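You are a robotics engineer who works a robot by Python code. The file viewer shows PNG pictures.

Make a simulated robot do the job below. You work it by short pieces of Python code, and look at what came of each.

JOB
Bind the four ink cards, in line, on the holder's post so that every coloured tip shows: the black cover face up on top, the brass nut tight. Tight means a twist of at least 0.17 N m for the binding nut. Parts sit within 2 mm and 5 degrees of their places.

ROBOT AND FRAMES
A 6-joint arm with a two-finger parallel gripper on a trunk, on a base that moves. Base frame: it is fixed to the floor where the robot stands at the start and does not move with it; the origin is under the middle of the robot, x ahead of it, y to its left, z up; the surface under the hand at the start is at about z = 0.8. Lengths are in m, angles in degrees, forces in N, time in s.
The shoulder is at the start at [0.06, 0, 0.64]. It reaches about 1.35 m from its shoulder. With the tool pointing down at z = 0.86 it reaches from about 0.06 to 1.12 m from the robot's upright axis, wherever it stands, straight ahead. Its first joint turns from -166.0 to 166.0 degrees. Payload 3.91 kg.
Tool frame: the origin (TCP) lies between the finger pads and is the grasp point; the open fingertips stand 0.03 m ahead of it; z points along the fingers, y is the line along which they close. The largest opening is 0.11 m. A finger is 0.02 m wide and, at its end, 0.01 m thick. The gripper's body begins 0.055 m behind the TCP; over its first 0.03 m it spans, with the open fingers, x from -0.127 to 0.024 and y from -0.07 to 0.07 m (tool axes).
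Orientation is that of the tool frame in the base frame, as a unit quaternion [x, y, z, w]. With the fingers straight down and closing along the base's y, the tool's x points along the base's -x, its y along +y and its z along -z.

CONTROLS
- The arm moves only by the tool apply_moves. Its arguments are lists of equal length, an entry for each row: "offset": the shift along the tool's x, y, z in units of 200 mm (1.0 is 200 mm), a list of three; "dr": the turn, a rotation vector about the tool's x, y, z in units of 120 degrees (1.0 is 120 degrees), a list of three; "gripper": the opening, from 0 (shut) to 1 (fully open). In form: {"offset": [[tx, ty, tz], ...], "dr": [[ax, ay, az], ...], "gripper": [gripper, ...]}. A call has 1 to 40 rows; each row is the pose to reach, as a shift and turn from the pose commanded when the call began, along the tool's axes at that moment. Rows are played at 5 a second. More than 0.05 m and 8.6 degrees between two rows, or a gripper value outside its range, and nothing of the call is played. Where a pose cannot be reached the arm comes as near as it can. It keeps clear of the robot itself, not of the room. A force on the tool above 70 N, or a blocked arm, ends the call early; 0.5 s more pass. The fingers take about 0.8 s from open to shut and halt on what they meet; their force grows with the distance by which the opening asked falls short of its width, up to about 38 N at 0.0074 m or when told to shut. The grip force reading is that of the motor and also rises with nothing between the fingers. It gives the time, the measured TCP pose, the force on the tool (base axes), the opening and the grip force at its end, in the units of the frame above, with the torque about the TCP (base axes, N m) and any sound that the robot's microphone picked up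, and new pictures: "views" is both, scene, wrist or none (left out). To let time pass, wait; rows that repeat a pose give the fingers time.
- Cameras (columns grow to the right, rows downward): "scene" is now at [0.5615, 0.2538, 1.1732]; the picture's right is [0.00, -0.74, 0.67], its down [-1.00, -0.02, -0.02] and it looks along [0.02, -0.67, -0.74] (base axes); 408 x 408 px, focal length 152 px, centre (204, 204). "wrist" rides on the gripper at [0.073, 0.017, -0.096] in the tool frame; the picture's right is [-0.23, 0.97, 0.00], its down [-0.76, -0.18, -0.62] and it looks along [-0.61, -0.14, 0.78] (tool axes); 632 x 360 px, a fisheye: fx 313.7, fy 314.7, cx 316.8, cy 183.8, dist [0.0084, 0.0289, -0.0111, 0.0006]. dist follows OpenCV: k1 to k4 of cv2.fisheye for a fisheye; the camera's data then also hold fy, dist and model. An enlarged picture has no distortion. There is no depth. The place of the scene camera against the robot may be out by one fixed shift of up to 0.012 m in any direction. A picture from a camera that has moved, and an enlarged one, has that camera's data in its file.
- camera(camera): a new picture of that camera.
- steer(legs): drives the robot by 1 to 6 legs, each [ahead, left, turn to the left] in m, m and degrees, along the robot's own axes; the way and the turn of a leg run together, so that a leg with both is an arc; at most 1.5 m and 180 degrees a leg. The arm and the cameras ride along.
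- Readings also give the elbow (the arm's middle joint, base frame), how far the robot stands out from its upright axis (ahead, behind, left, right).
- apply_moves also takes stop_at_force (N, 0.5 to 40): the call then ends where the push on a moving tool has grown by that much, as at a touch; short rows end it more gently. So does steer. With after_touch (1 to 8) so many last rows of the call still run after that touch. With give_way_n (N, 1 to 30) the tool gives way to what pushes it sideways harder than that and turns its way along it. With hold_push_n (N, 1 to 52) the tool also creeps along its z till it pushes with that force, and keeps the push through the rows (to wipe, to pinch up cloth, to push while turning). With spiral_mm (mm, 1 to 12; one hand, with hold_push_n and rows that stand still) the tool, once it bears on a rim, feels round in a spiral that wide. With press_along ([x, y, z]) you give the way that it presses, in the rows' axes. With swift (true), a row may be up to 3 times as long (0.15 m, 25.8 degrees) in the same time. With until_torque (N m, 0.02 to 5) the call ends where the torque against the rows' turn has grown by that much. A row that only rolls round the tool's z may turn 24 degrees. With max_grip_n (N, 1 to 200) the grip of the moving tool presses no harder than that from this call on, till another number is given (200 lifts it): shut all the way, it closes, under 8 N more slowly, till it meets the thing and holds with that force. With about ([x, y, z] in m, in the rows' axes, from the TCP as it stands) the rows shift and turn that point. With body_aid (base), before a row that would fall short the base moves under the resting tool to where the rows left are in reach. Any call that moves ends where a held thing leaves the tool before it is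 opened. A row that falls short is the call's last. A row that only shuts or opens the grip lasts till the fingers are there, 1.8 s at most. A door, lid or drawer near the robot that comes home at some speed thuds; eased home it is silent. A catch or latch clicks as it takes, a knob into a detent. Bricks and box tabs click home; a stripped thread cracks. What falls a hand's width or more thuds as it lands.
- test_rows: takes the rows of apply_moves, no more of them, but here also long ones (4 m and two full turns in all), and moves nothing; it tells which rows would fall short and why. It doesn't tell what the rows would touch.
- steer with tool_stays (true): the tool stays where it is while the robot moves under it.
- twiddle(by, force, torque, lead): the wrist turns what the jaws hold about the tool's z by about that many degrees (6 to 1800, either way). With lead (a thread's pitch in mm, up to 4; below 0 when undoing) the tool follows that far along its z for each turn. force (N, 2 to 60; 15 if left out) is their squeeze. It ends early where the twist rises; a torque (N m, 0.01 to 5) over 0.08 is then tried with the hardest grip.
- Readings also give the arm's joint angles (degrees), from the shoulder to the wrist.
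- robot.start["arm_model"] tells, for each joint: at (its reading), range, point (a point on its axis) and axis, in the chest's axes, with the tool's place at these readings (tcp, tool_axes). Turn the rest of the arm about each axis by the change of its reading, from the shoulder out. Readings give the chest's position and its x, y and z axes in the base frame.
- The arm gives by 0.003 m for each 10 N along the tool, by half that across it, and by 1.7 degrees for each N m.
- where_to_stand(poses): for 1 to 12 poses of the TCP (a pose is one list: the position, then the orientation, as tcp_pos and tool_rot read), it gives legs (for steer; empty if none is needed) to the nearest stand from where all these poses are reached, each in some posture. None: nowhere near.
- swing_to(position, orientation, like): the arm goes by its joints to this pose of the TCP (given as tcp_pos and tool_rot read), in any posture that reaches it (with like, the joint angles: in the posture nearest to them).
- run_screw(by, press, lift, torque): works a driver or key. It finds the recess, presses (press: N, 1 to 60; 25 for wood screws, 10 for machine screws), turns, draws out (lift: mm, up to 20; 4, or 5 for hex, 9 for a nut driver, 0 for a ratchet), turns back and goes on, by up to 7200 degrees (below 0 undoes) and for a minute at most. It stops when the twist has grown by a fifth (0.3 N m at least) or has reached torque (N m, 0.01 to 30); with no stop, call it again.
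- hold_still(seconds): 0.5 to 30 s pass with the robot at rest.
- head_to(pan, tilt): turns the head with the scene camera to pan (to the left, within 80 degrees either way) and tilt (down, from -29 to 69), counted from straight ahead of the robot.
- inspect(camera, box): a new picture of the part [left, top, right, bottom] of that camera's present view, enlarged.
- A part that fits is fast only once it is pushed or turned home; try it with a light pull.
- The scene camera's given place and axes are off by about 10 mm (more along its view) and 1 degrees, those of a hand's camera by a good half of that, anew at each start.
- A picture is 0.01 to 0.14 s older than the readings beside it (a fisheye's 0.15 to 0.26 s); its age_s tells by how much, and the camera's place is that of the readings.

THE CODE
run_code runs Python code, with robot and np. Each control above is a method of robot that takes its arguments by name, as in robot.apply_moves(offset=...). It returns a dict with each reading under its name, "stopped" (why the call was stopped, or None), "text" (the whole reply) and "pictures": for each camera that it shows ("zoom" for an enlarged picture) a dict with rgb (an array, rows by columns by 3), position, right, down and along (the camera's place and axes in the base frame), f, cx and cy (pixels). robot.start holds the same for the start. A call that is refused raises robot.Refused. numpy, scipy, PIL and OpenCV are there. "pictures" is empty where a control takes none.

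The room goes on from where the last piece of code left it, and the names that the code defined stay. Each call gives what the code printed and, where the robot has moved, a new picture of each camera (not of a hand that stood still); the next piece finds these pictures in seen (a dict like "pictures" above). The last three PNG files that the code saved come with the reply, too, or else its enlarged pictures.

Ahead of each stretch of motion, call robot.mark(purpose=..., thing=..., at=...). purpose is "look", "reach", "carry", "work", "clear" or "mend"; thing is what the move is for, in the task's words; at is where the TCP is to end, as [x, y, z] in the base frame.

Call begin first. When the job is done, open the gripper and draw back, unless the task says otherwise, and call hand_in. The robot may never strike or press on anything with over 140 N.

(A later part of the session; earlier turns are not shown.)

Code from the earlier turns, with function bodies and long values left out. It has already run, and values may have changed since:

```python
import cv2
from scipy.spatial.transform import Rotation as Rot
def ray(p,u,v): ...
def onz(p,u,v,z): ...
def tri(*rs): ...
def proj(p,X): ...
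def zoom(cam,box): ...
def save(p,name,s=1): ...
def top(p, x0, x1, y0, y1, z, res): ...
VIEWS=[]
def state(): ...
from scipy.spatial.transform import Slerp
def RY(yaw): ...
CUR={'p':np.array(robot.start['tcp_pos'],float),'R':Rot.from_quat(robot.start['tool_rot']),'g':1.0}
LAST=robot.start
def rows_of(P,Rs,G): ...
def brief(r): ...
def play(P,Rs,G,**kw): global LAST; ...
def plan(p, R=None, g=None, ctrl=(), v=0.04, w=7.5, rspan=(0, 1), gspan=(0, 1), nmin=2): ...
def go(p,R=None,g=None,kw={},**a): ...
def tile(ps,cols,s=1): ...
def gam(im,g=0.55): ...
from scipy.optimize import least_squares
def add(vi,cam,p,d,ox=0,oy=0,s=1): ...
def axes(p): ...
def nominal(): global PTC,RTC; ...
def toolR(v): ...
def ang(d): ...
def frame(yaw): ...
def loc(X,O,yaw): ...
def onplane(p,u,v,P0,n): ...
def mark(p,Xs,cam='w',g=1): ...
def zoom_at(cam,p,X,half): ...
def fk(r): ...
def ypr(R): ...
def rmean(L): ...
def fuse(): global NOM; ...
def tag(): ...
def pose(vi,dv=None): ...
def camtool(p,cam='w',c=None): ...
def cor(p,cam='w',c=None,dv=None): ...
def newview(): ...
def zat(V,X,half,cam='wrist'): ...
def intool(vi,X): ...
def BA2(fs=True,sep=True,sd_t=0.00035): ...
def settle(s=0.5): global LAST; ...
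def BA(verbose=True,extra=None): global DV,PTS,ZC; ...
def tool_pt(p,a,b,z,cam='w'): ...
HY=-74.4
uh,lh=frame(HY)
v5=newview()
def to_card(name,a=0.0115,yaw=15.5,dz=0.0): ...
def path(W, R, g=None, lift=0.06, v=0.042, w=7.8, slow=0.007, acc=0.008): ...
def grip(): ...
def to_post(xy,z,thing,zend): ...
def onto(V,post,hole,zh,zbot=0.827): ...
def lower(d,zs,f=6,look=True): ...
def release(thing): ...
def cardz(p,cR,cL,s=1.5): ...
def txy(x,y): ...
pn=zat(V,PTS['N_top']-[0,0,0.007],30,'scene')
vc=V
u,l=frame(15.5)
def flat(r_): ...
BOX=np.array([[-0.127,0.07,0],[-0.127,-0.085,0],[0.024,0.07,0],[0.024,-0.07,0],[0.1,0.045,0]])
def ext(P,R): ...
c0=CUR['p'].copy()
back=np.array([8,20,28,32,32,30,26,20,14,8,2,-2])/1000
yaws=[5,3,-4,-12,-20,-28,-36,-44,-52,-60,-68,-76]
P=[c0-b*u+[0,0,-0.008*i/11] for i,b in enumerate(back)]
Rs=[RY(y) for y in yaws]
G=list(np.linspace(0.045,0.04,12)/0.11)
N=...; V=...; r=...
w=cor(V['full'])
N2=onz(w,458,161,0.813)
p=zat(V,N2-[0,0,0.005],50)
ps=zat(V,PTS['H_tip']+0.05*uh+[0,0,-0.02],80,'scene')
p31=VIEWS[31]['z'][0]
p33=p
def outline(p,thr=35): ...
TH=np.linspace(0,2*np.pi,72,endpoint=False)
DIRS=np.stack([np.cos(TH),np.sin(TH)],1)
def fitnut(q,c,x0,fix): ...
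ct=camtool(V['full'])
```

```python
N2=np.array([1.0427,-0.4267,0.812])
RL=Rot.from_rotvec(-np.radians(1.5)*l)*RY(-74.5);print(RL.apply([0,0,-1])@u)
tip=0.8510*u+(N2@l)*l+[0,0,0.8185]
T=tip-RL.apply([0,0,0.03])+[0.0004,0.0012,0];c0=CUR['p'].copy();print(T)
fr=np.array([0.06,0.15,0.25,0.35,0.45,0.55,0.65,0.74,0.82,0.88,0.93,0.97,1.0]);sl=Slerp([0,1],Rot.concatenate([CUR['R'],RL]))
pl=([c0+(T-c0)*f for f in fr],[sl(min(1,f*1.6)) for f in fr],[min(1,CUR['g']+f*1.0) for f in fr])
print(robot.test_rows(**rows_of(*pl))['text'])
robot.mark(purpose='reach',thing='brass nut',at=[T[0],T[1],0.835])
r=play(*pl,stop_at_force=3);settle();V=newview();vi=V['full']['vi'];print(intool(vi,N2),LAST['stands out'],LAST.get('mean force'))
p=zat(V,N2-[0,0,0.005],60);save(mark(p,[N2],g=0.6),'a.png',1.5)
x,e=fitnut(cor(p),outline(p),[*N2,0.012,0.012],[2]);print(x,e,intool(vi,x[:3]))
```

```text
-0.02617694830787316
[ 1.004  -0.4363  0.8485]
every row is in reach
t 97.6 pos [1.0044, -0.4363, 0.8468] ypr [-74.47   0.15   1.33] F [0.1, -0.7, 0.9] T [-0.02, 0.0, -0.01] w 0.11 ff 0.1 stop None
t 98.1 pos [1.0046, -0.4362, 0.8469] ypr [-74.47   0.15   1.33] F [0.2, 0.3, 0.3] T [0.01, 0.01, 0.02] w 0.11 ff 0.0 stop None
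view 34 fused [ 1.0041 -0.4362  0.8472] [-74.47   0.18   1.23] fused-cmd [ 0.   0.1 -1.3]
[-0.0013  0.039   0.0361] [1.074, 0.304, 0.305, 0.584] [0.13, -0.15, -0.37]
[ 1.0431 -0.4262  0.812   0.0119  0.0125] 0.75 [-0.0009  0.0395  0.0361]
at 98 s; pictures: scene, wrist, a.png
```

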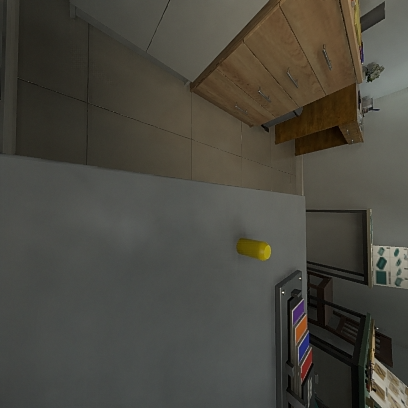

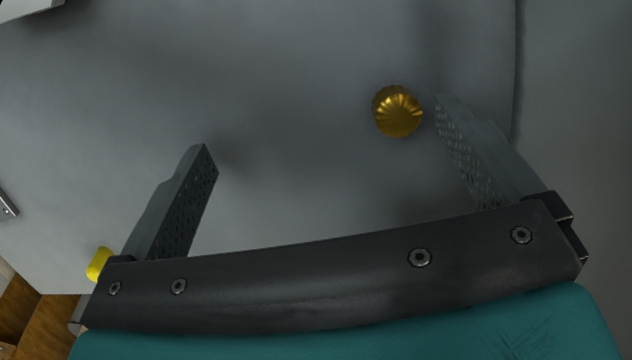

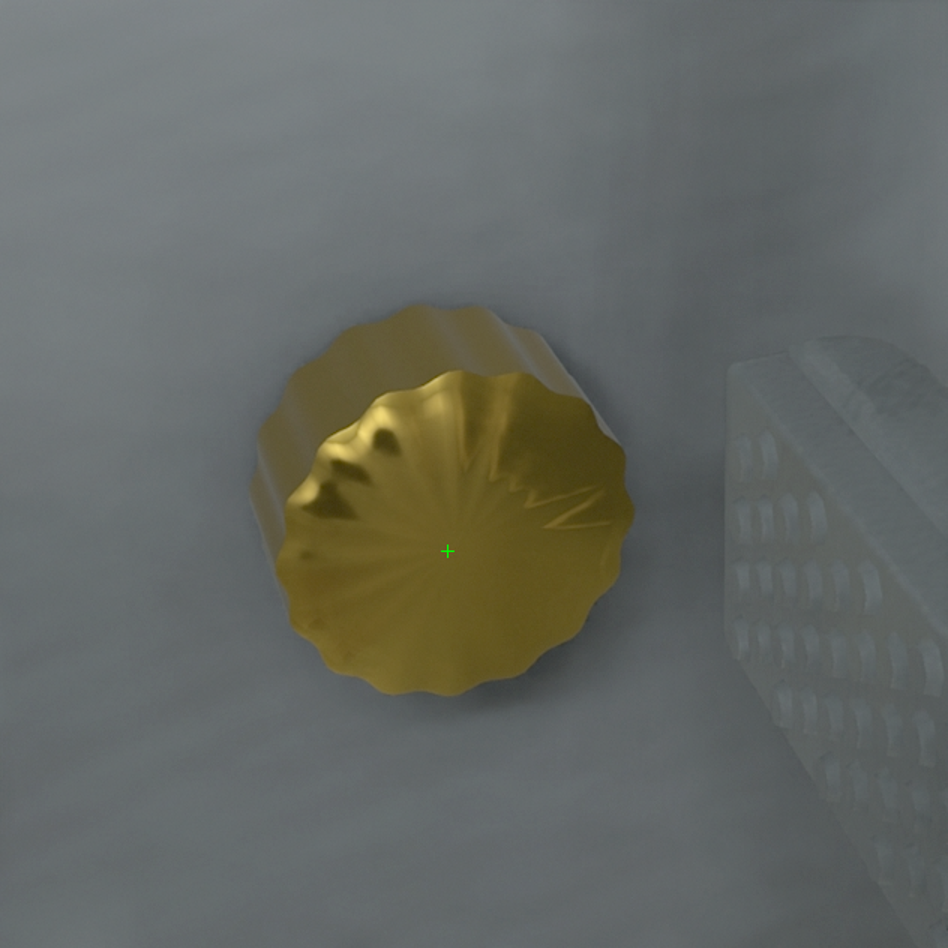

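```python
c0=CUR['p'].copy();d=txy(-0.0007,0)
r=play([c0+d-[0,0,z] for z in (0.003,0.007,0.0105,0.0122,0.013)],[RL]*5,[1]*5,stop_at_force=4)
if not r['stopped']:
    tip=CUR['p']+RL.apply([0,0,0.03]);R1=RY(-74.5);sl=Slerp([0,1],Rot.concatenate([RL,R1]));fr=np.array([0.05,0.14,0.26,0.4,0.54,0.68,0.8,0.9,0.96,1])
    P=[tip-0.012*u*f-sl(f).apply([0,0,0.03]) for f in fr]
    robot.mark(purpose='work',thing='brass nut',at=P[-1].tolist())
    r=play(P,[sl(f) for f in fr],[1+(0.03/0.11-1)*f for f in fr]);settle();V=newview();vi=V['full']['vi']
    N3=pose(vi)[0]+0.003*u;N3[2]=0.812
    p=zat(V,N3-[0,0,0.005],60);x,e=fitnut(cor(p),outline(p),[*N3,0.012,0.012],[2]);print(x,e,intool(vi,x[:3]));save(mark(p,[x[:3]],g=0.6),'a.png',1.5)
```

```text
t 99.6 pos [1.0046, -0.4365, 0.8354] ypr [-74.47   0.15   1.33] F [-1.0, 0.7, 0.5] T [0.01, 0.01, -0.03] w 0.11 ff 0.2 stop None
t 102.2 pos [0.9933, -0.4403, 0.8344] ypr [-74.47  -0.07  -0.09] F [0.0, 0.1, -0.8] T [0.0, 0.03, 0.0] w 0.0582 ff 0.1 stop None
t 102.8 pos [0.9929, -0.4403, 0.8343] ypr [-74.56   0.02  -0.16] F [-0.8, -0.4, 0.8] T [0.0, -0.03, 0.02] w 0.0464 ff 0.1 stop None
view 35 fused [ 0.9935 -0.4408  0.8343] [-74.5    0.08  -0.18] fused-cmd [ 0.1 -0.8 -1.2]
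[ 1.0004 -0.4389  0.812   0.0119  0.0127] 0.99 [-0.      0.0073  0.0222]
at 103 s; pictures: scene, wrist, a.png
```

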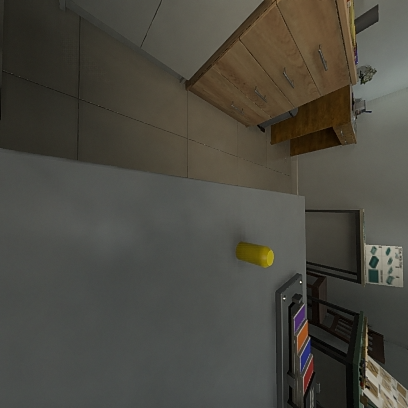

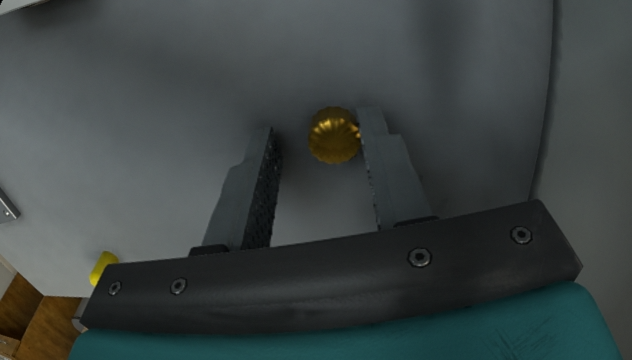

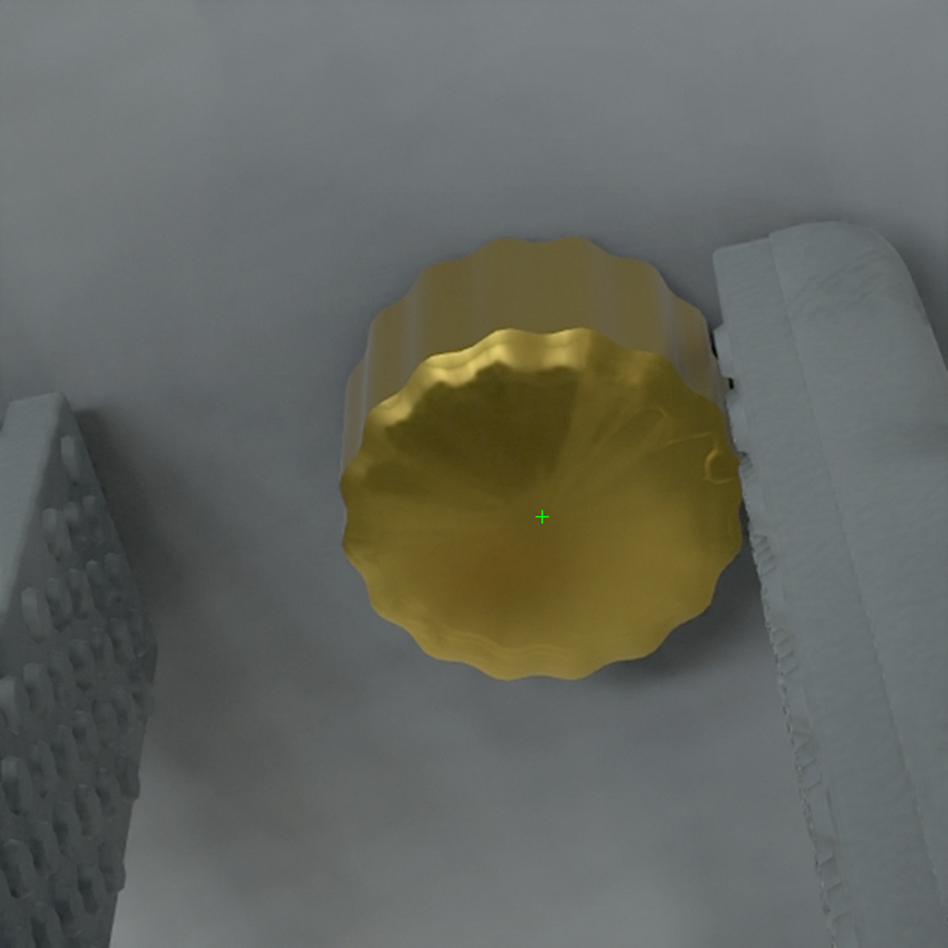

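```python
robot.mark(purpose='reach',thing='brass nut',at=CUR['p'].tolist())
r=play([CUR['p']],[CUR['R']],[0],max_grip_n=20);V=newview();vi=V['full']['vi']
def nut_in_hand(V):
    V['z'].append(zoom('wrist',[258,80,378,200]));tag();p=V['z'][-1]
    x,e=fitnut(camtool(p),outline(p),[0,0,0.0222,0.012,-0.012],[2]);x2,e2=fitnut(camtool(p),outline(p),[0,0,0.0222,0.0119,-0.0125],[3,4]);print('nut in hand',x,e,x2,e2);return p,x
p,x=nut_in_hand(V);save(gam(p,0.6),'a.png',1.5)
```

```text
t 104.6 pos [0.993, -0.4403, 0.834] ypr [-74.56  -0.05  -0.25] F [0.4, 0.7, 0.2] T [-0.01, -0.01, 0.01] w 0.0223 ff 19.3 stop None
view 36 fused [ 0.9933 -0.4409  0.8344] [-74.5   -0.    -0.26] fused-cmd [-0.2 -0.9 -1.1]
nut in hand [-0.0001 -0.0004  0.0222  0.0118 -0.0135] 1.78 [ 0.0005 -0.0002  0.0216  0.0119 -0.0125] 2.12
at 105 s; pictures: scene, wrist, a.png
```

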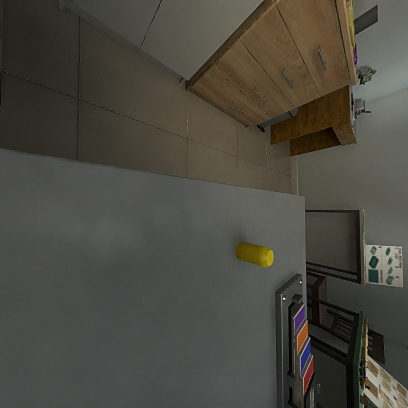

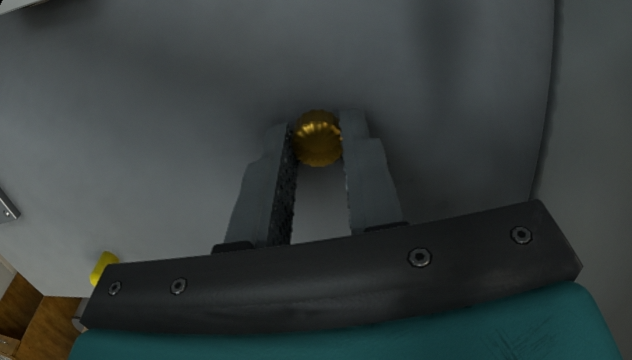

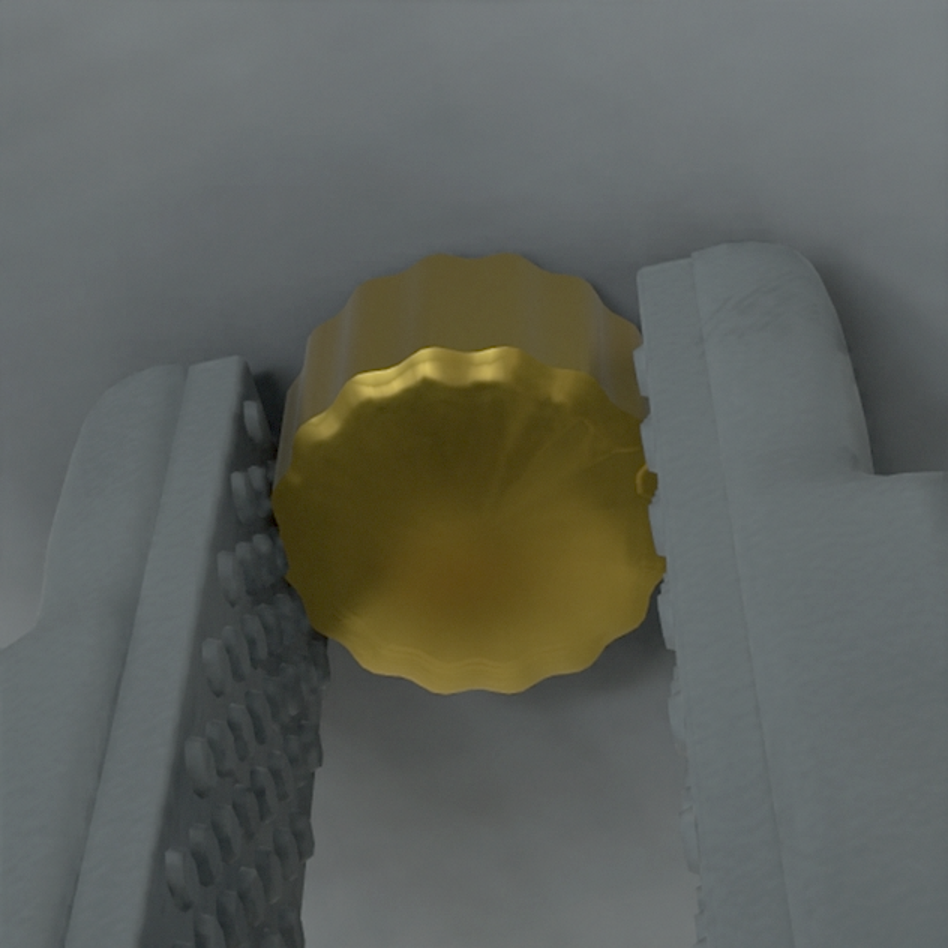

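```python
q=cor(vc['z'][0]);POST=onz(q,481/1.5,510/1.5,0.8344);print(POST)
T=np.array([POST[0],POST[1]+0.0005,0.907]);c0=CUR['p'].copy()
pl=plan(T,RY(40),ctrl=[c0-0.01*u+[0,0,0.05],c0-0.1*u+[0,0,0.11],T+[0.05,-0.02,0.02]],rspan=(0.3,1),v=0.04,w=8.3)
ok=True
for P,R in zip(*pl[:2]):
    C=P+R.apply(BOX);sign=min(max(-0.476-c@l,0.717+0.577*(P[2]+0.04-0.8)-c@u) for c in C)
    print(P,ypr(R)[0],round(ext(P,R),3),round(sign,3));ok&=ext(P,R)<0.911 and sign>0.03
t=robot.test_rows(**rows_of(*pl))['text'];print(t)
if ok and 'every row' in t:
    robot.mark(purpose='carry',thing='brass nut',at=[T[0],T[1],0.865])
    r=play(*pl);settle();V=newview();vi=V['full']['vi'];print(intool(vi,POST),r['text'])
    p=zat(V,POST,75);save(mark(p,[POST]+list(PTS.values()),g=0.7),'a.png',1.5)
    p,x=nut_in_hand(V);save(gam(p,0.6),'b.png',1.5)
```

```text
[ 0.6525 -0.3598  0.8344]
[ 0.9919 -0.4404  0.8413] -74.5 0.908 0.113
[ 0.9889 -0.4411  0.8486] -74.5 0.905 0.113
[ 0.984 -0.442  0.857] -74.5 0.9 0.113
[ 0.977  -0.4429  0.8657] -74.5 0.893 0.112
[ 0.9677 -0.4435  0.8745] -74.5 0.884 0.11
[ 0.9564 -0.4436  0.8829] -74.5 0.873 0.107
[ 0.9433 -0.4432  0.8906] -74.5 0.861 0.103
[ 0.9286 -0.442   0.8975] -74.5 0.847 0.098
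[ 0.9128 -0.4402  0.9036] -74.5 0.832 0.092
[ 0.896  -0.4376  0.9088] -69.42 0.827 0.081
[ 0.8785 -0.4343  0.9131] -61.68 0.827 0.07
[ 0.8606 -0.4304  0.9166] -53.79 0.825 0.086
[ 0.8424 -0.426   0.9193] -45.8 0.82 0.105
[ 0.8241 -0.4211  0.9213] -37.77 0.814 0.089
[ 0.806  -0.4159  0.9226] -29.78 0.805 0.112
[ 0.7882 -0.4104  0.9232] -21.89 0.793 0.138
[ 0.7708 -0.4047  0.9233] -14.15 0.78 0.122
[ 0.754  -0.3989  0.9229] -6.65 0.764 0.093
[ 0.7379 -0.3931  0.922 ] 0.57 0.747 0.065
[ 0.7228 -0.3875  0.9208] 7.42 0.729 0.081
[ 0.7086 -0.382   0.9192] 13.86 0.71 0.099
[ 0.6956 -0.3769  0.9174] 19.81 0.703 0.117
[ 0.6839 -0.3722  0.9153] 25.21 0.699 0.128
[ 0.6736 -0.368   0.9132] 29.99 0.695 0.11
[ 0.6649 -0.3643  0.911 ] 34.1 0.691 0.113
[ 0.6578 -0.3614  0.9089] 37.45 0.687 0.116
[ 0.6525 -0.3593  0.907 ] 40.0 0.684 0.118
every row is in reach
t 110.4 pos [0.6518, -0.3594, 0.9068] ypr [39.62 -0.11 -0.04] F [-0.6, -0.3, -0.1] T [0.01, 0.04, -0.01] w 0.0223 ff 19.6 stop None
t 110.9 pos [0.6503, -0.3599, 0.9068] ypr [40.24  0.    0.  ] F [-0.7, 0.1, 0.0] T [-0.03, 0.0, 0.05] w 0.0223 ff 19.5 stop None
view 37 fused [ 0.6523 -0.3597  0.9065] [40.18 -0.05 -0.02] fused-cmd [-0.3 -0.4 -0.5]
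[-0.0001 -0.0002  0.0721] time: 110.4
tcp_pos: [0.6518, -0.3594, 0.9068]
tool_rot: [-0.339, 0.941, 0.0, 0.001]
contact_force: [-0.6, -0.3, -0.1]
ft_torque: [0.01, 0.04, -0.01]
gripper_width: 0.0223
finger_force: 19.6
joint angles: [31.4, 10.1, 0.0, 95.3, 0.1, 74.3, -71.1]
elbow: [0.1858, -0.078, 1.2167]
joints allow a turn about the tool's z of: [240.0, -100.0]
robot x, y, heading: [-0.0013, -0.0006, 0.0]
stands out: [0.804, 0.305, 0.305, 0.424]
chest position: [0.0633, -0.0016, 0.6393]
chest axes: [[1.0, 0.0, -0.0034], [0.0, 1.0, 0.0015], [0.0034, -0.0015, 1.0]]
head pan, tilt: [-41.8, -1.3]
stops so far: 1, the hardest at 113 N
nut in hand [-0.     -0.0003  0.0222  0.0118 -0.0133] 1.58 [ 0.0002 -0.0003  0.0222  0.0119 -0.0125] 1.89
at 111 s; pictures: scene, wrist, a.png, b.png
```

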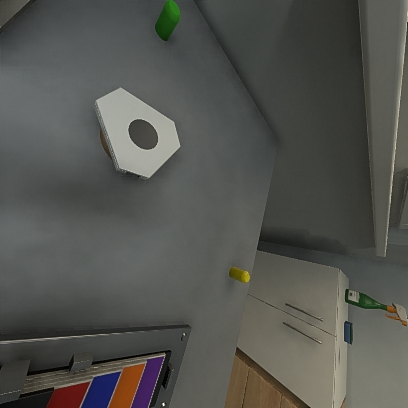

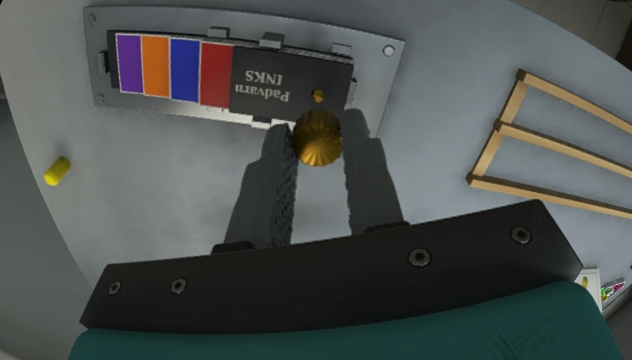

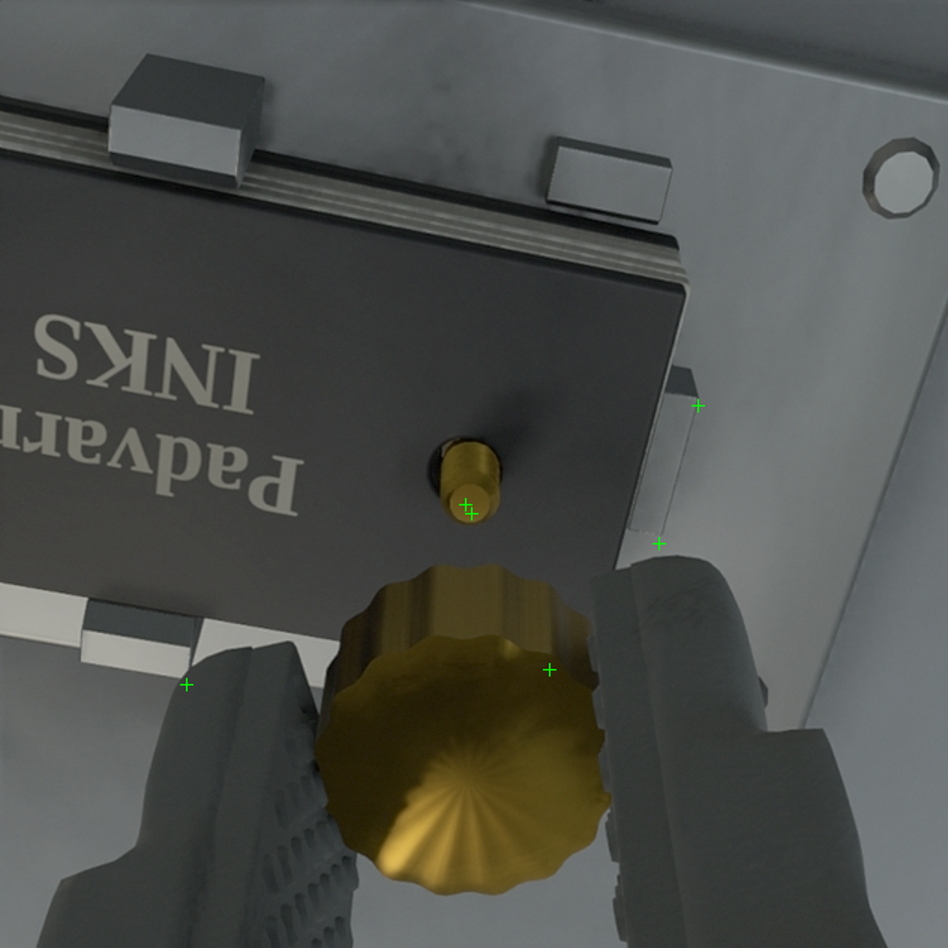

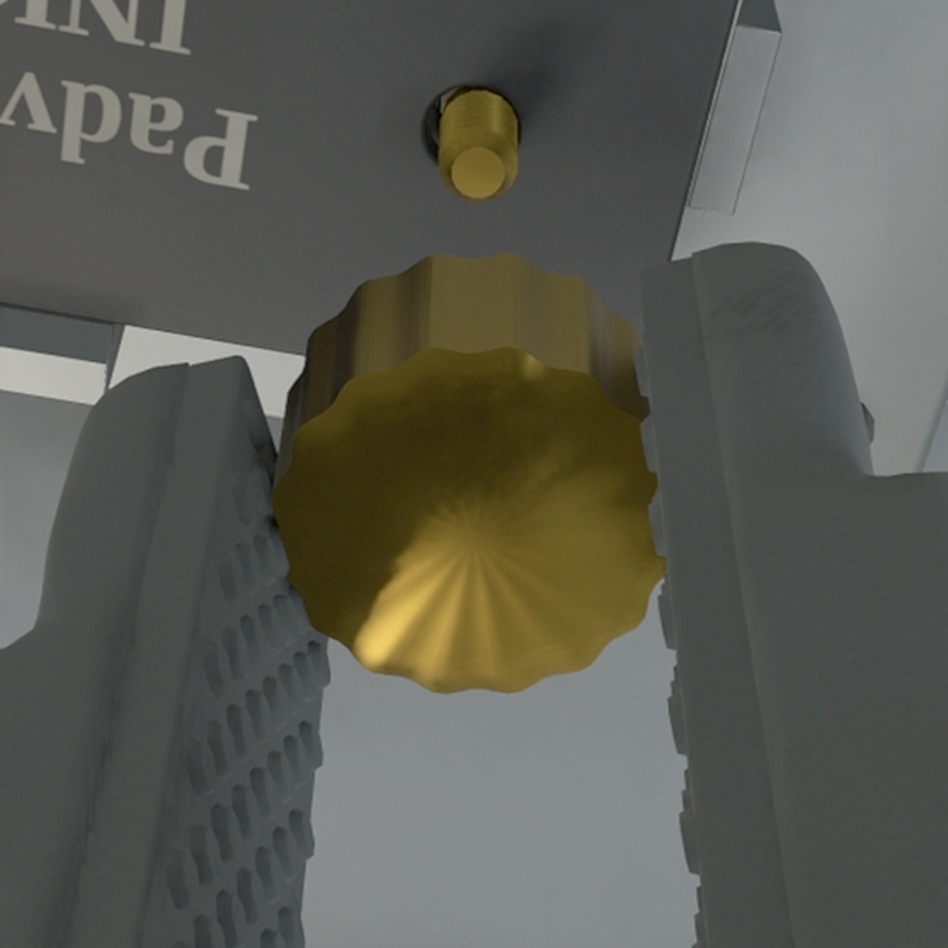

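```python
vh=V
a=tool_pt(V['z'][1],477/1.5,172/1.5,0.0721);print(a)
ph=zat(V,POST+0.065*uh-[0,0,0.015],135);save(gam(ph,0.7),'c.png',1.5)
d=txy(a[0]-0.0,a[1]+0.0003);c0=CUR['p'].copy()
r=lower(d,[0.005,0.012,0.019,0.026,0.031,0.034,0.036,0.0375,0.039,0.0405,0.042,0.0435,0.045,0.0465,0.048],f=4,look=False);print(r['text'])
settle();V=newview();vi=V['full']['vi'];print(intool(vi,POST),LAST['mean force'])
p,x=nut_in_hand(V);save(mark(p,[POST]+list(PTS.values()),g=0.6),'a.png',1.5)
```

```text
[ 0.0011 -0.0001  0.0721]
t 114.5 pos [0.6518, -0.3618, 0.8631] ypr [40.13 -0.07 -0.15] F [0.4, 1.0, -1.6] T [0.01, 0.02, 0.01] w 0.0223 ff 18.9 stop stopped in row 14: the force on the tool changed by as much as was asked; the commanded pose now lies on the row's line, as far along as the tool got
cmd [ 0.6516 -0.3598  0.8633]
time: 114.5
tcp_pos: [0.6518, -0.3618, 0.8631]
tool_rot: [-0.343, 0.939, -0.001, 0.001]
contact_force: [0.4, 1.0, -1.6]
ft_torque: [0.01, 0.02, 0.01]
gripper_width: 0.0223
finger_force: 18.9
joint angles: [31.4, 10.9, 0.0, 98.7, -0.1, 70.0, -71.7]
elbow: [0.1983, -0.0849, 1.2139]
joints allow a turn about the tool's z of: [240.0, -100.0]
robot x, y, heading: [-0.0013, -0.0006, 0.0]
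stands out: [0.803, 0.305, 0.305, 0.426]
chest position: [0.0633, -0.0016, 0.6393]
chest axes: [[1.0, 0.0, -0.0035], [0.0, 1.0, 0.0015], [0.0035, -0.0015, 1.0]]
head pan, tilt: [-41.8, -1.3]
stops so far: 1, the hardest at 113 N
stopped in row 14: the force on the tool changed by as much as was asked; the commanded pose now lies on the row's line, as far along as the tool got
t 115.0 pos [0.6519, -0.3618, 0.8632] ypr [40.13 -0.07 -0.15] F [-0.2, 0.8, -0.7] T [-0.04, 0.03, -0.01] w 0.0223 ff 18.9 stop None
view 38 fused [ 0.6524 -0.3611  0.8642] [40.22 -0.05 -0.16] fused-cmd [ 0.8 -1.3  0.9]
[-0.0009  0.001   0.0298] [-0.59, 0.32, -0.8]
nut in hand [-0.0003 -0.0003  0.0222  0.0117 -0.0136] 2.33 [-0.0003 -0.0003  0.0226  0.0119 -0.0125] 2.56
at 115 s; pictures: scene, wrist, c.png, a.png
```

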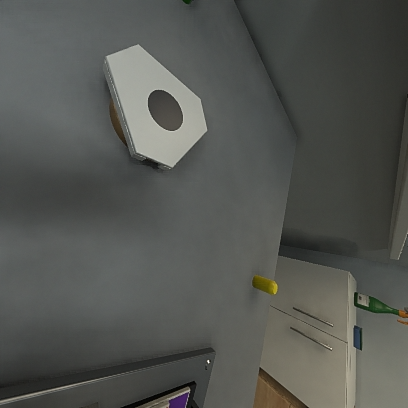

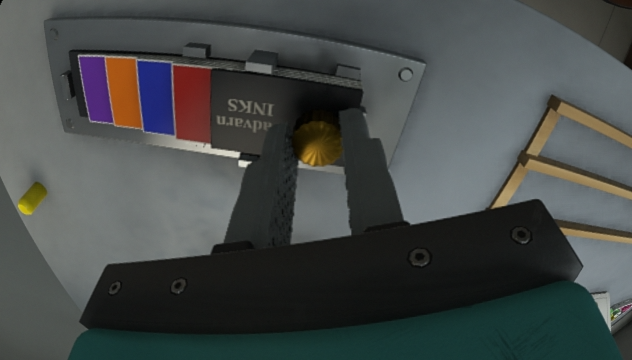

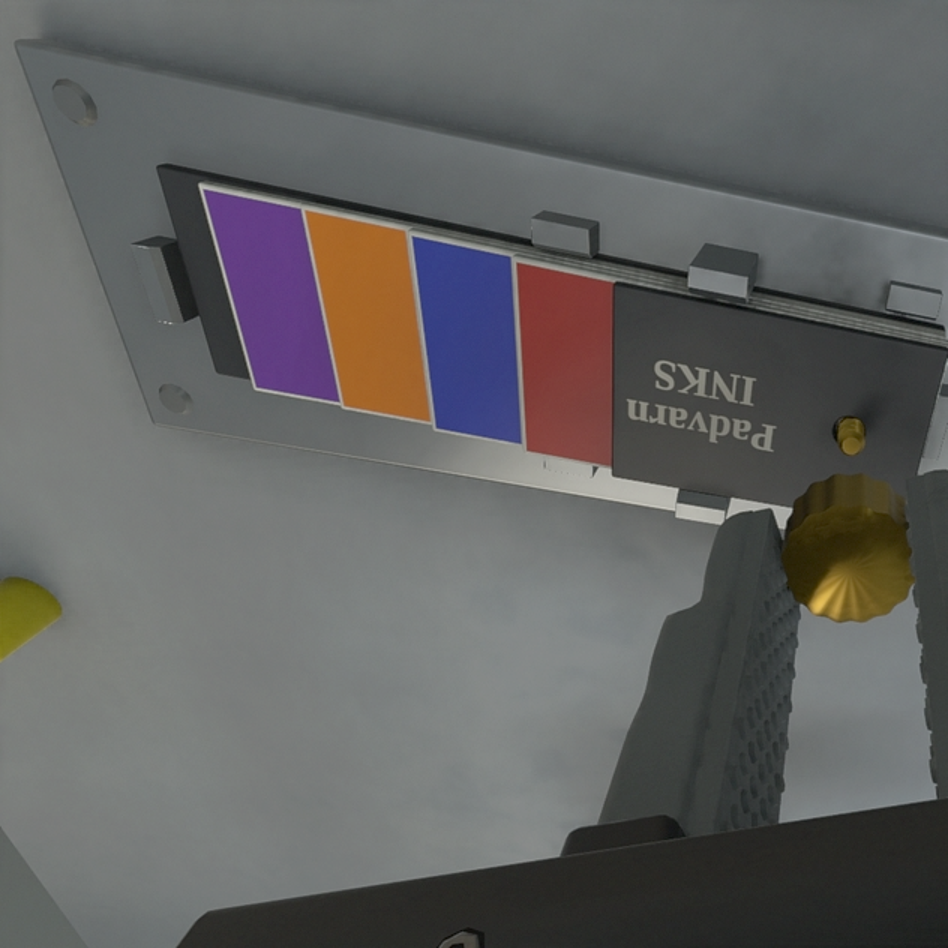

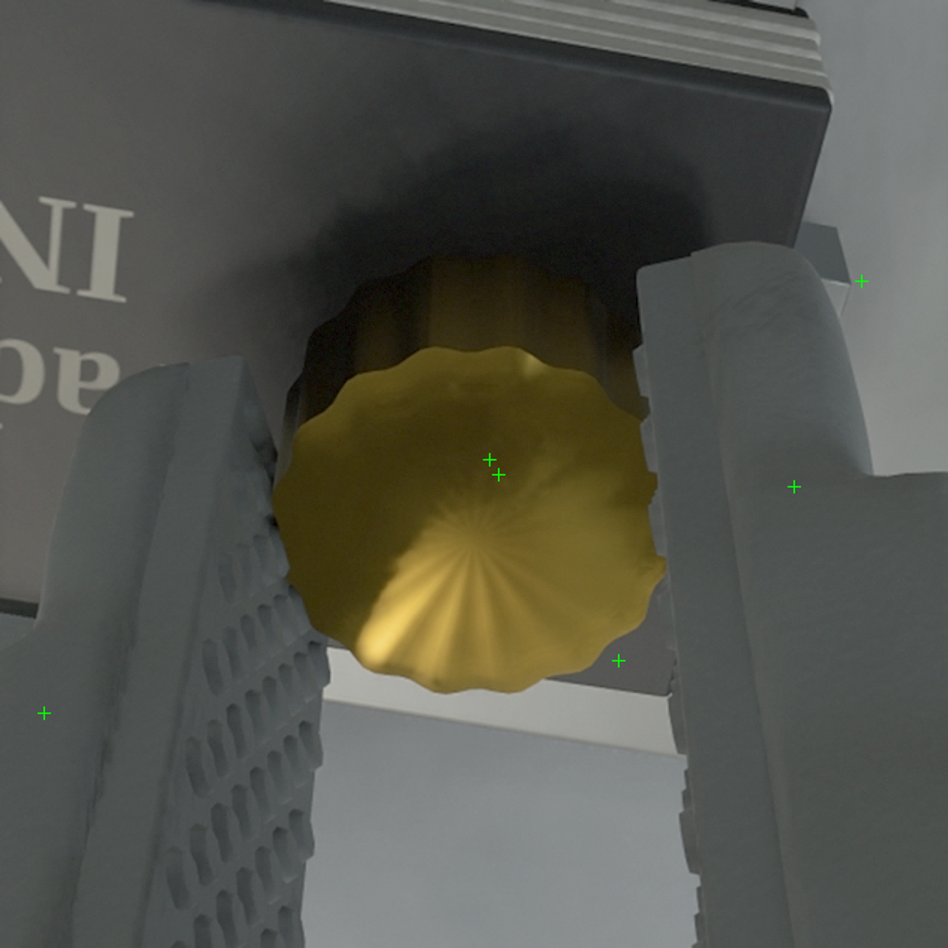

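```python
q=cor(ph);P0=onz(q,851/1.5,443/1.5,0.8344)
for n,a,b,z in [('back',(158,171),(217,374),0.8106),('purple',(199,186),(253,390),0.8136),('orange',(301,209),(342,407),0.8166),('blue',(410,234),(434,430),0.8196),('red',(513,260),(523,451),0.8226),('cover',(615,286),(612,476),0.8256)]:
    A=loc(onz(q,a[0]/1.5,a[1]/1.5,z),P0,HY);B=loc(onz(q,b[0]/1.5,b[1]/1.5,z),P0,HY);m=(A+B)/2;print(n,A,B,m,np.degrees(np.arctan2(m[1],m[0])).round(2))
```

```text
back [151.1 -20.1 810.6] [151.2  22.6 810.6] [151.15   1.25 810.6 ] 0.47
purple [141.5 -19.6 813.6] [141.6  23.6 813.6] [141.55   2.   813.6 ] 0.81
orange [119.9 -20.  816.6] [119.6  22.3 816.6] [119.75   1.15 816.6 ] 0.55
blue [ 97.  -20.4 819.6] [ 97.3  22.4 819.6] [ 97.15   1.   819.6 ] 0.59
red [ 75.3 -20.3 822.6] [ 75.6  22.2 822.6] [ 75.45   0.95 822.6 ] 0.72
cover [ 53.8 -20.1 825.6] [ 53.9  22.9 825.6] [ 53.85   1.4  825.6 ] 1.49
at 115 s; pictures: none, as the robot has not moved
```

```python
def roll(angles,g=0,dz=None,**kw):
    global LAST
    n=len(angles);dz=np.zeros(n) if dz is None else dz;g=[g]*n if np.isscalar(g) else g
    r=robot.apply_moves(offset=[[0,0,float(z)/0.2] for z in dz],dr=[[0,0,float(a)/120] for a in angles],gripper=[float(k) for k in g],**kw);LAST=r
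    CUR.update(p=np.array(r['tcp_pos'],float),R=Rot.from_quat(r['tool_rot']),g=g[-1]);brief(r);return r
robot.mark(purpose='work',thing='brass nut',at=[POST[0],POST[1],0.860])
r=roll(np.r_[0,0,4,np.arange(12,229,12)],hold_push_n=4,until_torque=0.14);print(r['text'])
settle();V=newview();vi=V['full']['vi'];print(intool(vi,POST),LAST['mean force'])
p,x=nut_in_hand(V);save(mark(p,[POST]+list(PTS.values()),g=0.6),'a.png',1.5)
```

```text
t 120.1 pos [0.6506, -0.3607, 0.8639] ypr [172.43   0.11  -0.12] F [0.6, 0.3, 3.6] T [-0.01, -0.04, -0.01] w 0.0223 ff 19.2 stop None
time: 120.1
tcp_pos: [0.6506, -0.3607, 0.8639]
tool_rot: [0.998, -0.066, 0.001, -0.001]
contact_force: [0.6, 0.3, 3.6]
ft_torque: [-0.01, -0.04, -0.01]
gripper_width: 0.0223
finger_force: 19.2
joint angles: [31.5, 11.0, 0.0, 98.8, 0.2, 70.0, 156.0]
elbow: [0.1963, -0.0832, 1.2123]
joints allow a turn about the tool's z of: [10.0, -320.0]
robot x, y, heading: [-0.0013, -0.0006, 0.0]
stands out: [0.749, 0.305, 0.305, 0.427]
chest position: [0.0632, -0.0015, 0.6393]
chest axes: [[1.0, 0.0, -0.0033], [0.0, 1.0, 0.0014], [0.0033, -0.0014, 1.0]]
head pan, tilt: [-41.8, -1.3]
stops so far: 1, the hardest at 113 N
t 120.6 pos [0.6506, -0.3607, 0.8639] ypr [172.32   0.11  -0.12] F [0.3, 0.0, 3.1] T [0.01, 0.0, -0.03] w 0.0223 ff 19.3 stop None
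view 39 fused [ 0.6514 -0.3601  0.8636] [172.28   0.12  -0.14] fused-cmd [ 0.8  0.6 -0.3]
[ 0.001  -0.0004  0.0292] [0.39, 0.11, 3.85]
nut in hand [-0.0001 -0.0004  0.0222  0.0119 -0.0132] 1.93 [ 0.0004 -0.0003  0.0216  0.0119 -0.0125] 2.16
at 121 s; pictures: scene, wrist, a.png
```

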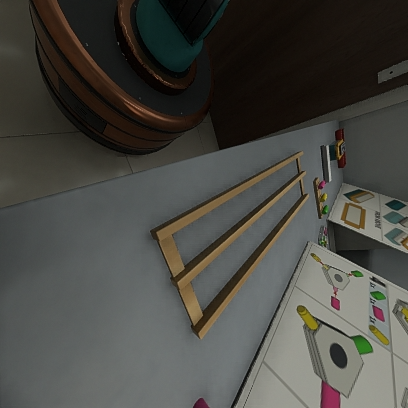

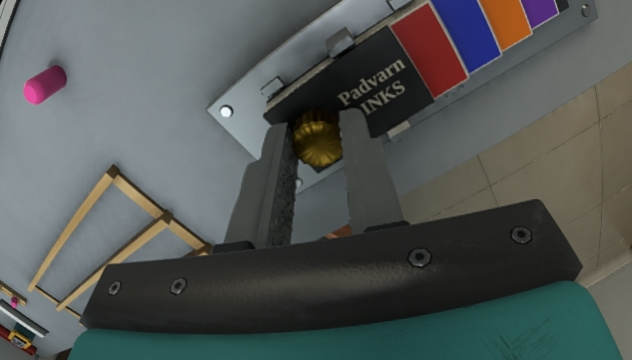

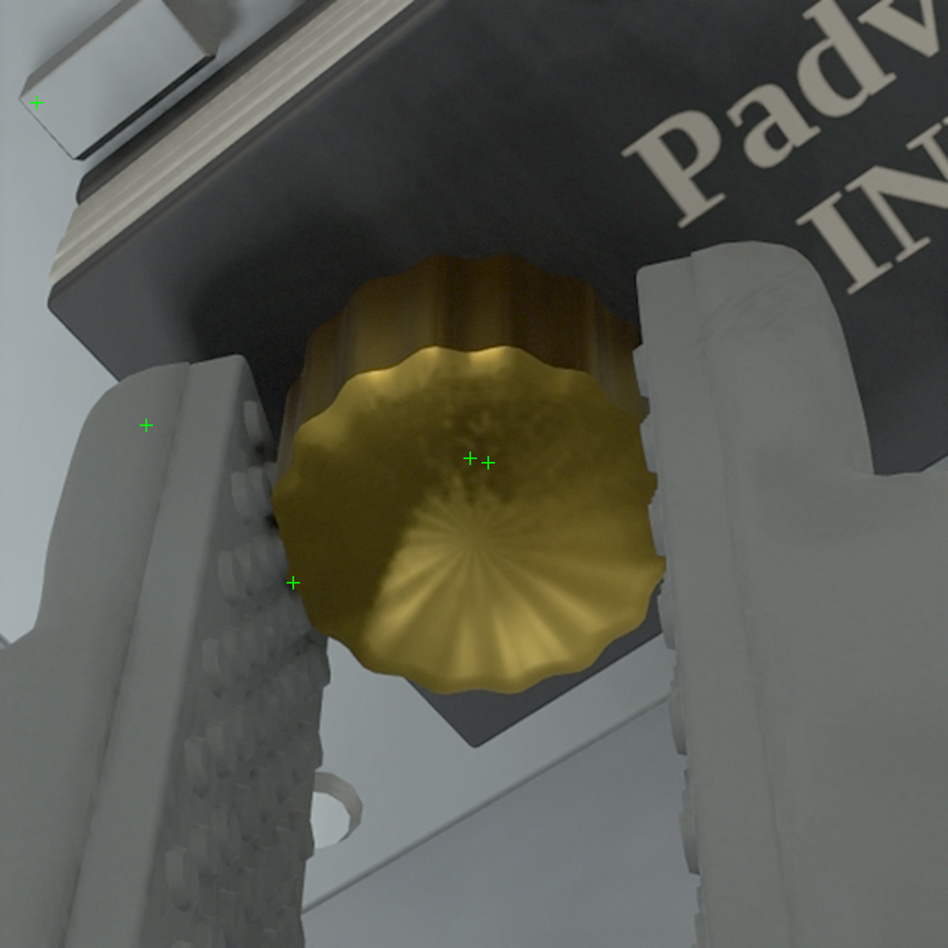

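```python
r=robot.twiddle(by=1440,force=15,torque=0.24,lead=1.0);LAST=r;print(r['text'])
CUR.update(p=np.array(r['tcp_pos'],float),R=Rot.from_quat(r['tool_rot']),g=r['gripper_width']/0.11)
V=newview();vi=V['full']['vi'];print(intool(vi,POST))
V['z'].append(zoom('wrist',[258,70,378,190]));tag();p=V['z'][-1];save(mark(p,[POST]+list(PTS.values()),g=0.6),'a.png',1.5)
print(fitnut(cor(p),outline(p),[*POST[:2],0.838,0.0119,0.0125],[3,4]))
```

```text
time: 187.6
tcp_pos: [0.6524, -0.364, 0.86]
tool_rot: [0.864, 0.504, 0.006, -0.006]
contact_force: [-0.4, 0.5, -0.1]
mean force: [-0.9, 0.23, 0.09]
ft_torque: [-0.02, 0.0, 0.0]
gripper_width: 0.0353
finger_force: 0.1
joint angles: [31.8, 11.3, 0.0, 98.7, 0.9, 70.0, 87.4]
elbow: [0.1987, -0.0848, 1.2108]
robot x, y, heading: [-0.0013, -0.0006, 0.0]
stands out: [0.728, 0.305, 0.305, 0.479]
chest position: [0.0633, -0.0016, 0.6393]
chest axes: [[1.0, 0.0, -0.0035], [0.0, 1.0, 0.0016], [0.0035, -0.0016, 1.0]]
head pan, tilt: [-41.8, -1.3]
stops so far: 1, the hardest at 113 N
fingers rolled: 1220.0
strokes: 10
stopped: the twist at the wrist rose to the torque asked for
view 40 fused [ 0.6527 -0.3627  0.8601] [-119.51    0.88   -0.18] fused-cmd [0.3 1.3 0.1]
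[ 0.0021 -0.0015  0.0257]
(array([ 0.6525, -0.3614,  0.8394,  0.0119,  0.0125]), np.float64(1.51))
at 188 s; pictures: scene, wrist, a.png
```

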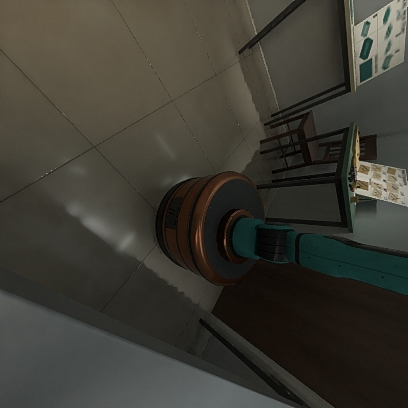

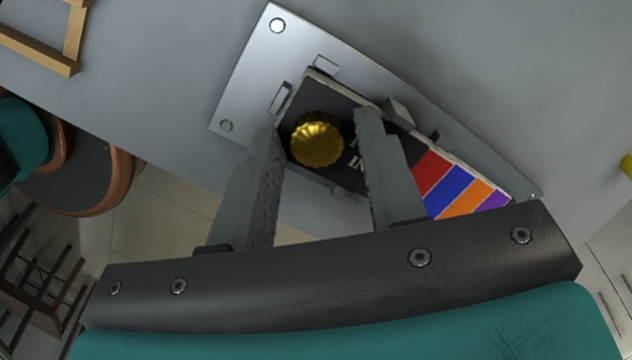

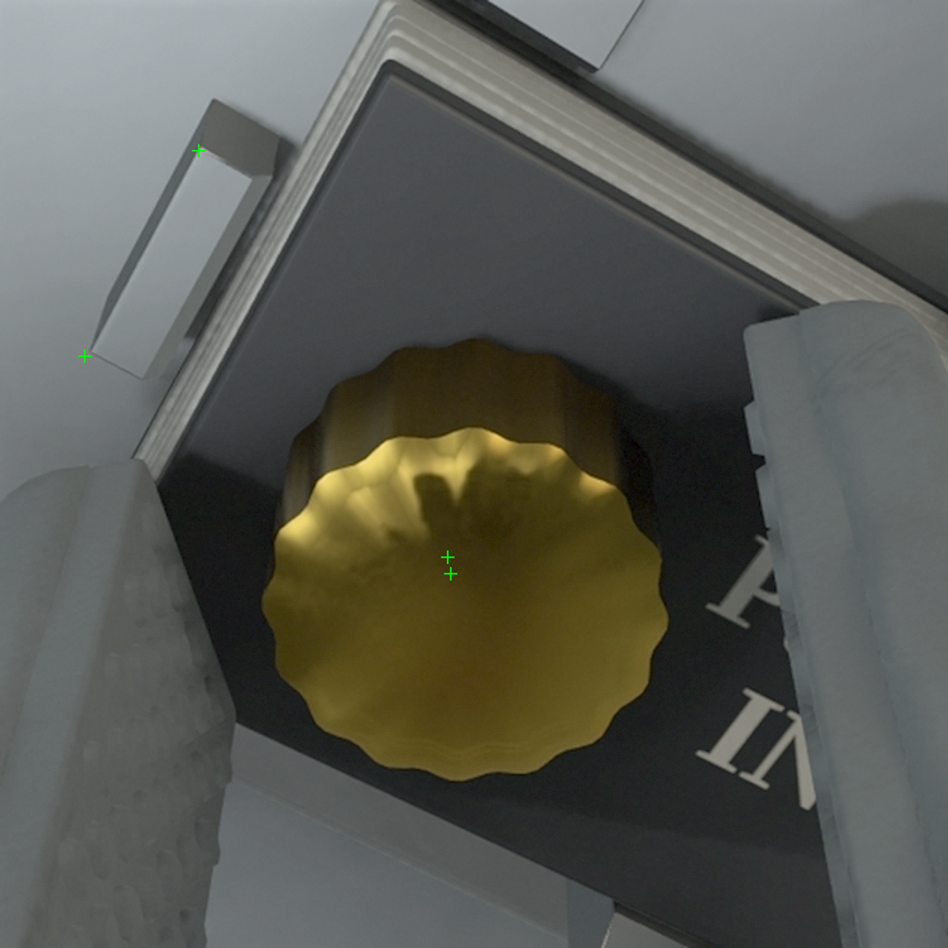

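```python
vb=V;xn,_=fitnut(camtool(p),outline(p),[0,0,0.0222,0.012,-0.012],[2]);print(xn)
robot.mark(purpose='work',thing='brass nut',at=CUR['p'].tolist())
r=roll([0],max_grip_n=25);y0=ypr(Rot.from_quat(r['tool_rot']))[0]
r=roll(np.arange(1,21)*0.5,until_torque=0.22);print(r['text'])
settle(0.5);print(LAST['text'])
V=newview();V['z'].append(zoom('wrist',[258,70,378,190]));tag();p=V['z'][-1];save(mark(p,[POST]+list(PTS.values()),g=0.6),'a.png',1.5)
```

```text
[-0.0003 -0.001   0.0222  0.0121 -0.0124]
t 188.7 pos [0.6514, -0.3627, 0.8598] ypr [-119.49    1.1    -0.29] F [-0.3, 1.6, 0.0] T [0.09, 0.04, 0.01] w 0.0225 ff 22.5 stop None
t 192.8 pos [0.6516, -0.3628, 0.8599] ypr [-123.64    0.93   -0.28] F [-1.2, 1.7, -0.2] T [-0.08, -0.04, -0.04] w 0.0225 ff 22.6 stop stopped in row 10: the torque grew by the amount asked; the commanded pose is now the measured one
time: 192.8
tcp_pos: [0.6516, -0.3628, 0.8599]
tool_rot: [0.881, 0.472, 0.006, -0.006]
contact_force: [-1.2, 1.7, -0.2]
ft_torque: [-0.08, -0.04, -0.04]
gripper_width: 0.0225
finger_force: 22.6
joint angles: [31.7, 11.3, 0.0, 98.7, 1.0, 70.1, 91.5]
elbow: [0.1987, -0.0848, 1.2108]
joints allow a turn about the tool's z of: [80.0, -260.0]
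robot x, y, heading: [-0.0013, -0.0006, 0.0]
stands out: [0.732, 0.305, 0.305, 0.475]
chest position: [0.0633, -0.0016, 0.6393]
chest axes: [[1.0, 0.0, -0.0035], [0.0, 1.0, 0.0015], [0.0035, -0.0015, 1.0]]
head pan, tilt: [-41.8, -1.3]
stops so far: 1, the hardest at 113 N
stopped in row 10: the torque grew by the amount asked; the commanded pose is now the measured one
t 193.3 pos [0.6516, -0.3629, 0.86] ypr [-123.64    0.93   -0.28] F [-1.3, 1.0, 0.5] T [-0.02, 0.01, -0.06] w 0.0225 ff 22.0 stop None
time: 193.3
tcp_pos: [0.6516, -0.3629, 0.86]
tool_rot: [0.881, 0.472, 0.006, -0.006]
contact_force: [-1.3, 1.0, 0.5]
mean force: [-0.87, 1.67, 0.03]
ft_torque: [-0.02, 0.01, -0.06]
gripper_width: 0.0225
finger_force: 22.0
joint angles: [31.8, 11.3, 0.0, 98.7, 1.0, 70.1, 91.5]
elbow: [0.1987, -0.0848, 1.2108]
robot x, y, heading: [-0.0013, -0.0006, 0.0]
stands out: [0.732, 0.305, 0.305, 0.475]
chest position: [0.0633, -0.0016, 0.6393]
chest axes: [[1.0, 0.0, -0.0035], [0.0, 1.0, 0.0015], [0.0035, -0.0015, 1.0]]
head pan, tilt: [-41.8, -1.3]
stops so far: 1, the hardest at 113 N
view 41 fused [ 0.6524 -0.3622  0.8602] [-123.61    0.93   -0.33] fused-cmd [0.8 0.6 0.3]
at 193 s; pictures: scene, wrist, a.png
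```

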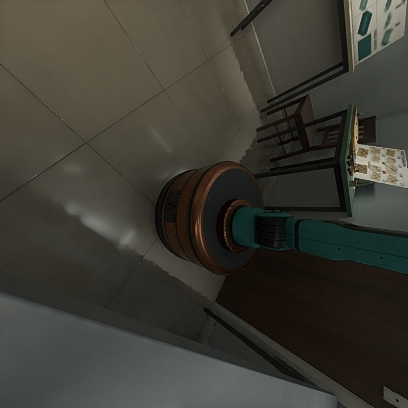

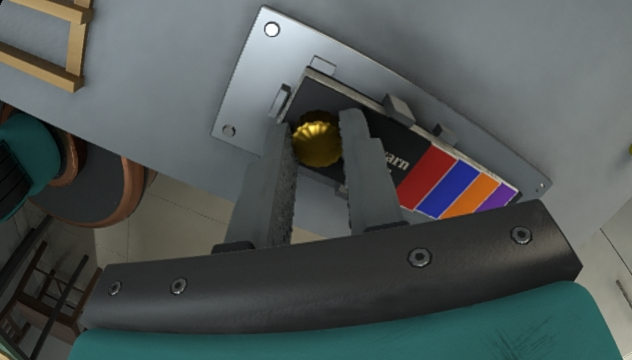

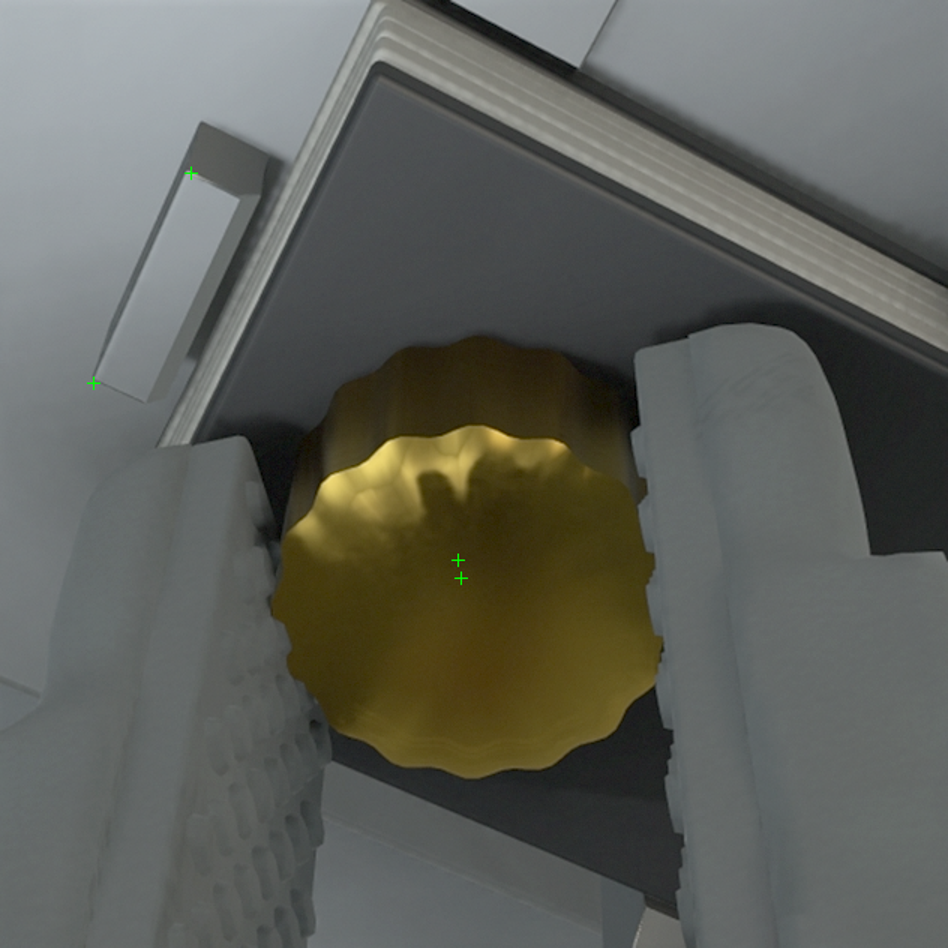

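```python
T=CUR['p']+[0,0,0.11]
robot.mark(purpose='clear',thing='brass nut',at=T.tolist())
r=play([CUR['p']],[CUR['R']],[0.036/0.11])
r=go(T,g=0.08/0.11,gspan=(0.25,1),v=0.025);settle();V=newview()
pf=zat(V,POST+0.06*uh-[0,0,0.015],120);save(gam(pf,0.7),'a.png',2)
pg=zat(V,POST-[0,0,0.005],45);save(gam(pg,0.6),'b.png',1.5)
```

```text
t 193.7 pos [0.6525, -0.3623, 0.8604] ypr [-123.54    0.99   -0.38] F [0.1, -1.4, 0.9] T [0.0, 0.02, 0.01] w 0.0363 ff 0.0 stop None
t 195.5 pos [0.6547, -0.3619, 0.9695] ypr [-123.54    0.99   -0.38] F [-0.3, -0.7, -0.3] T [0.01, -0.06, -0.02] w 0.0805 ff 0.2 stop None
t 196.0 pos [0.6548, -0.3624, 0.9697] ypr [-123.54    0.99   -0.38] F [-0.1, -0.2, -0.1] T [-0.01, 0.01, 0.0] w 0.0805 ff 0.1 stop None
view 42 fused [ 0.6538 -0.3614  0.969 ] [-123.6     0.93   -0.38] fused-cmd [ 2.2  1.4 -0.9]
at 196 s; pictures: scene, wrist, a.png, b.png
```

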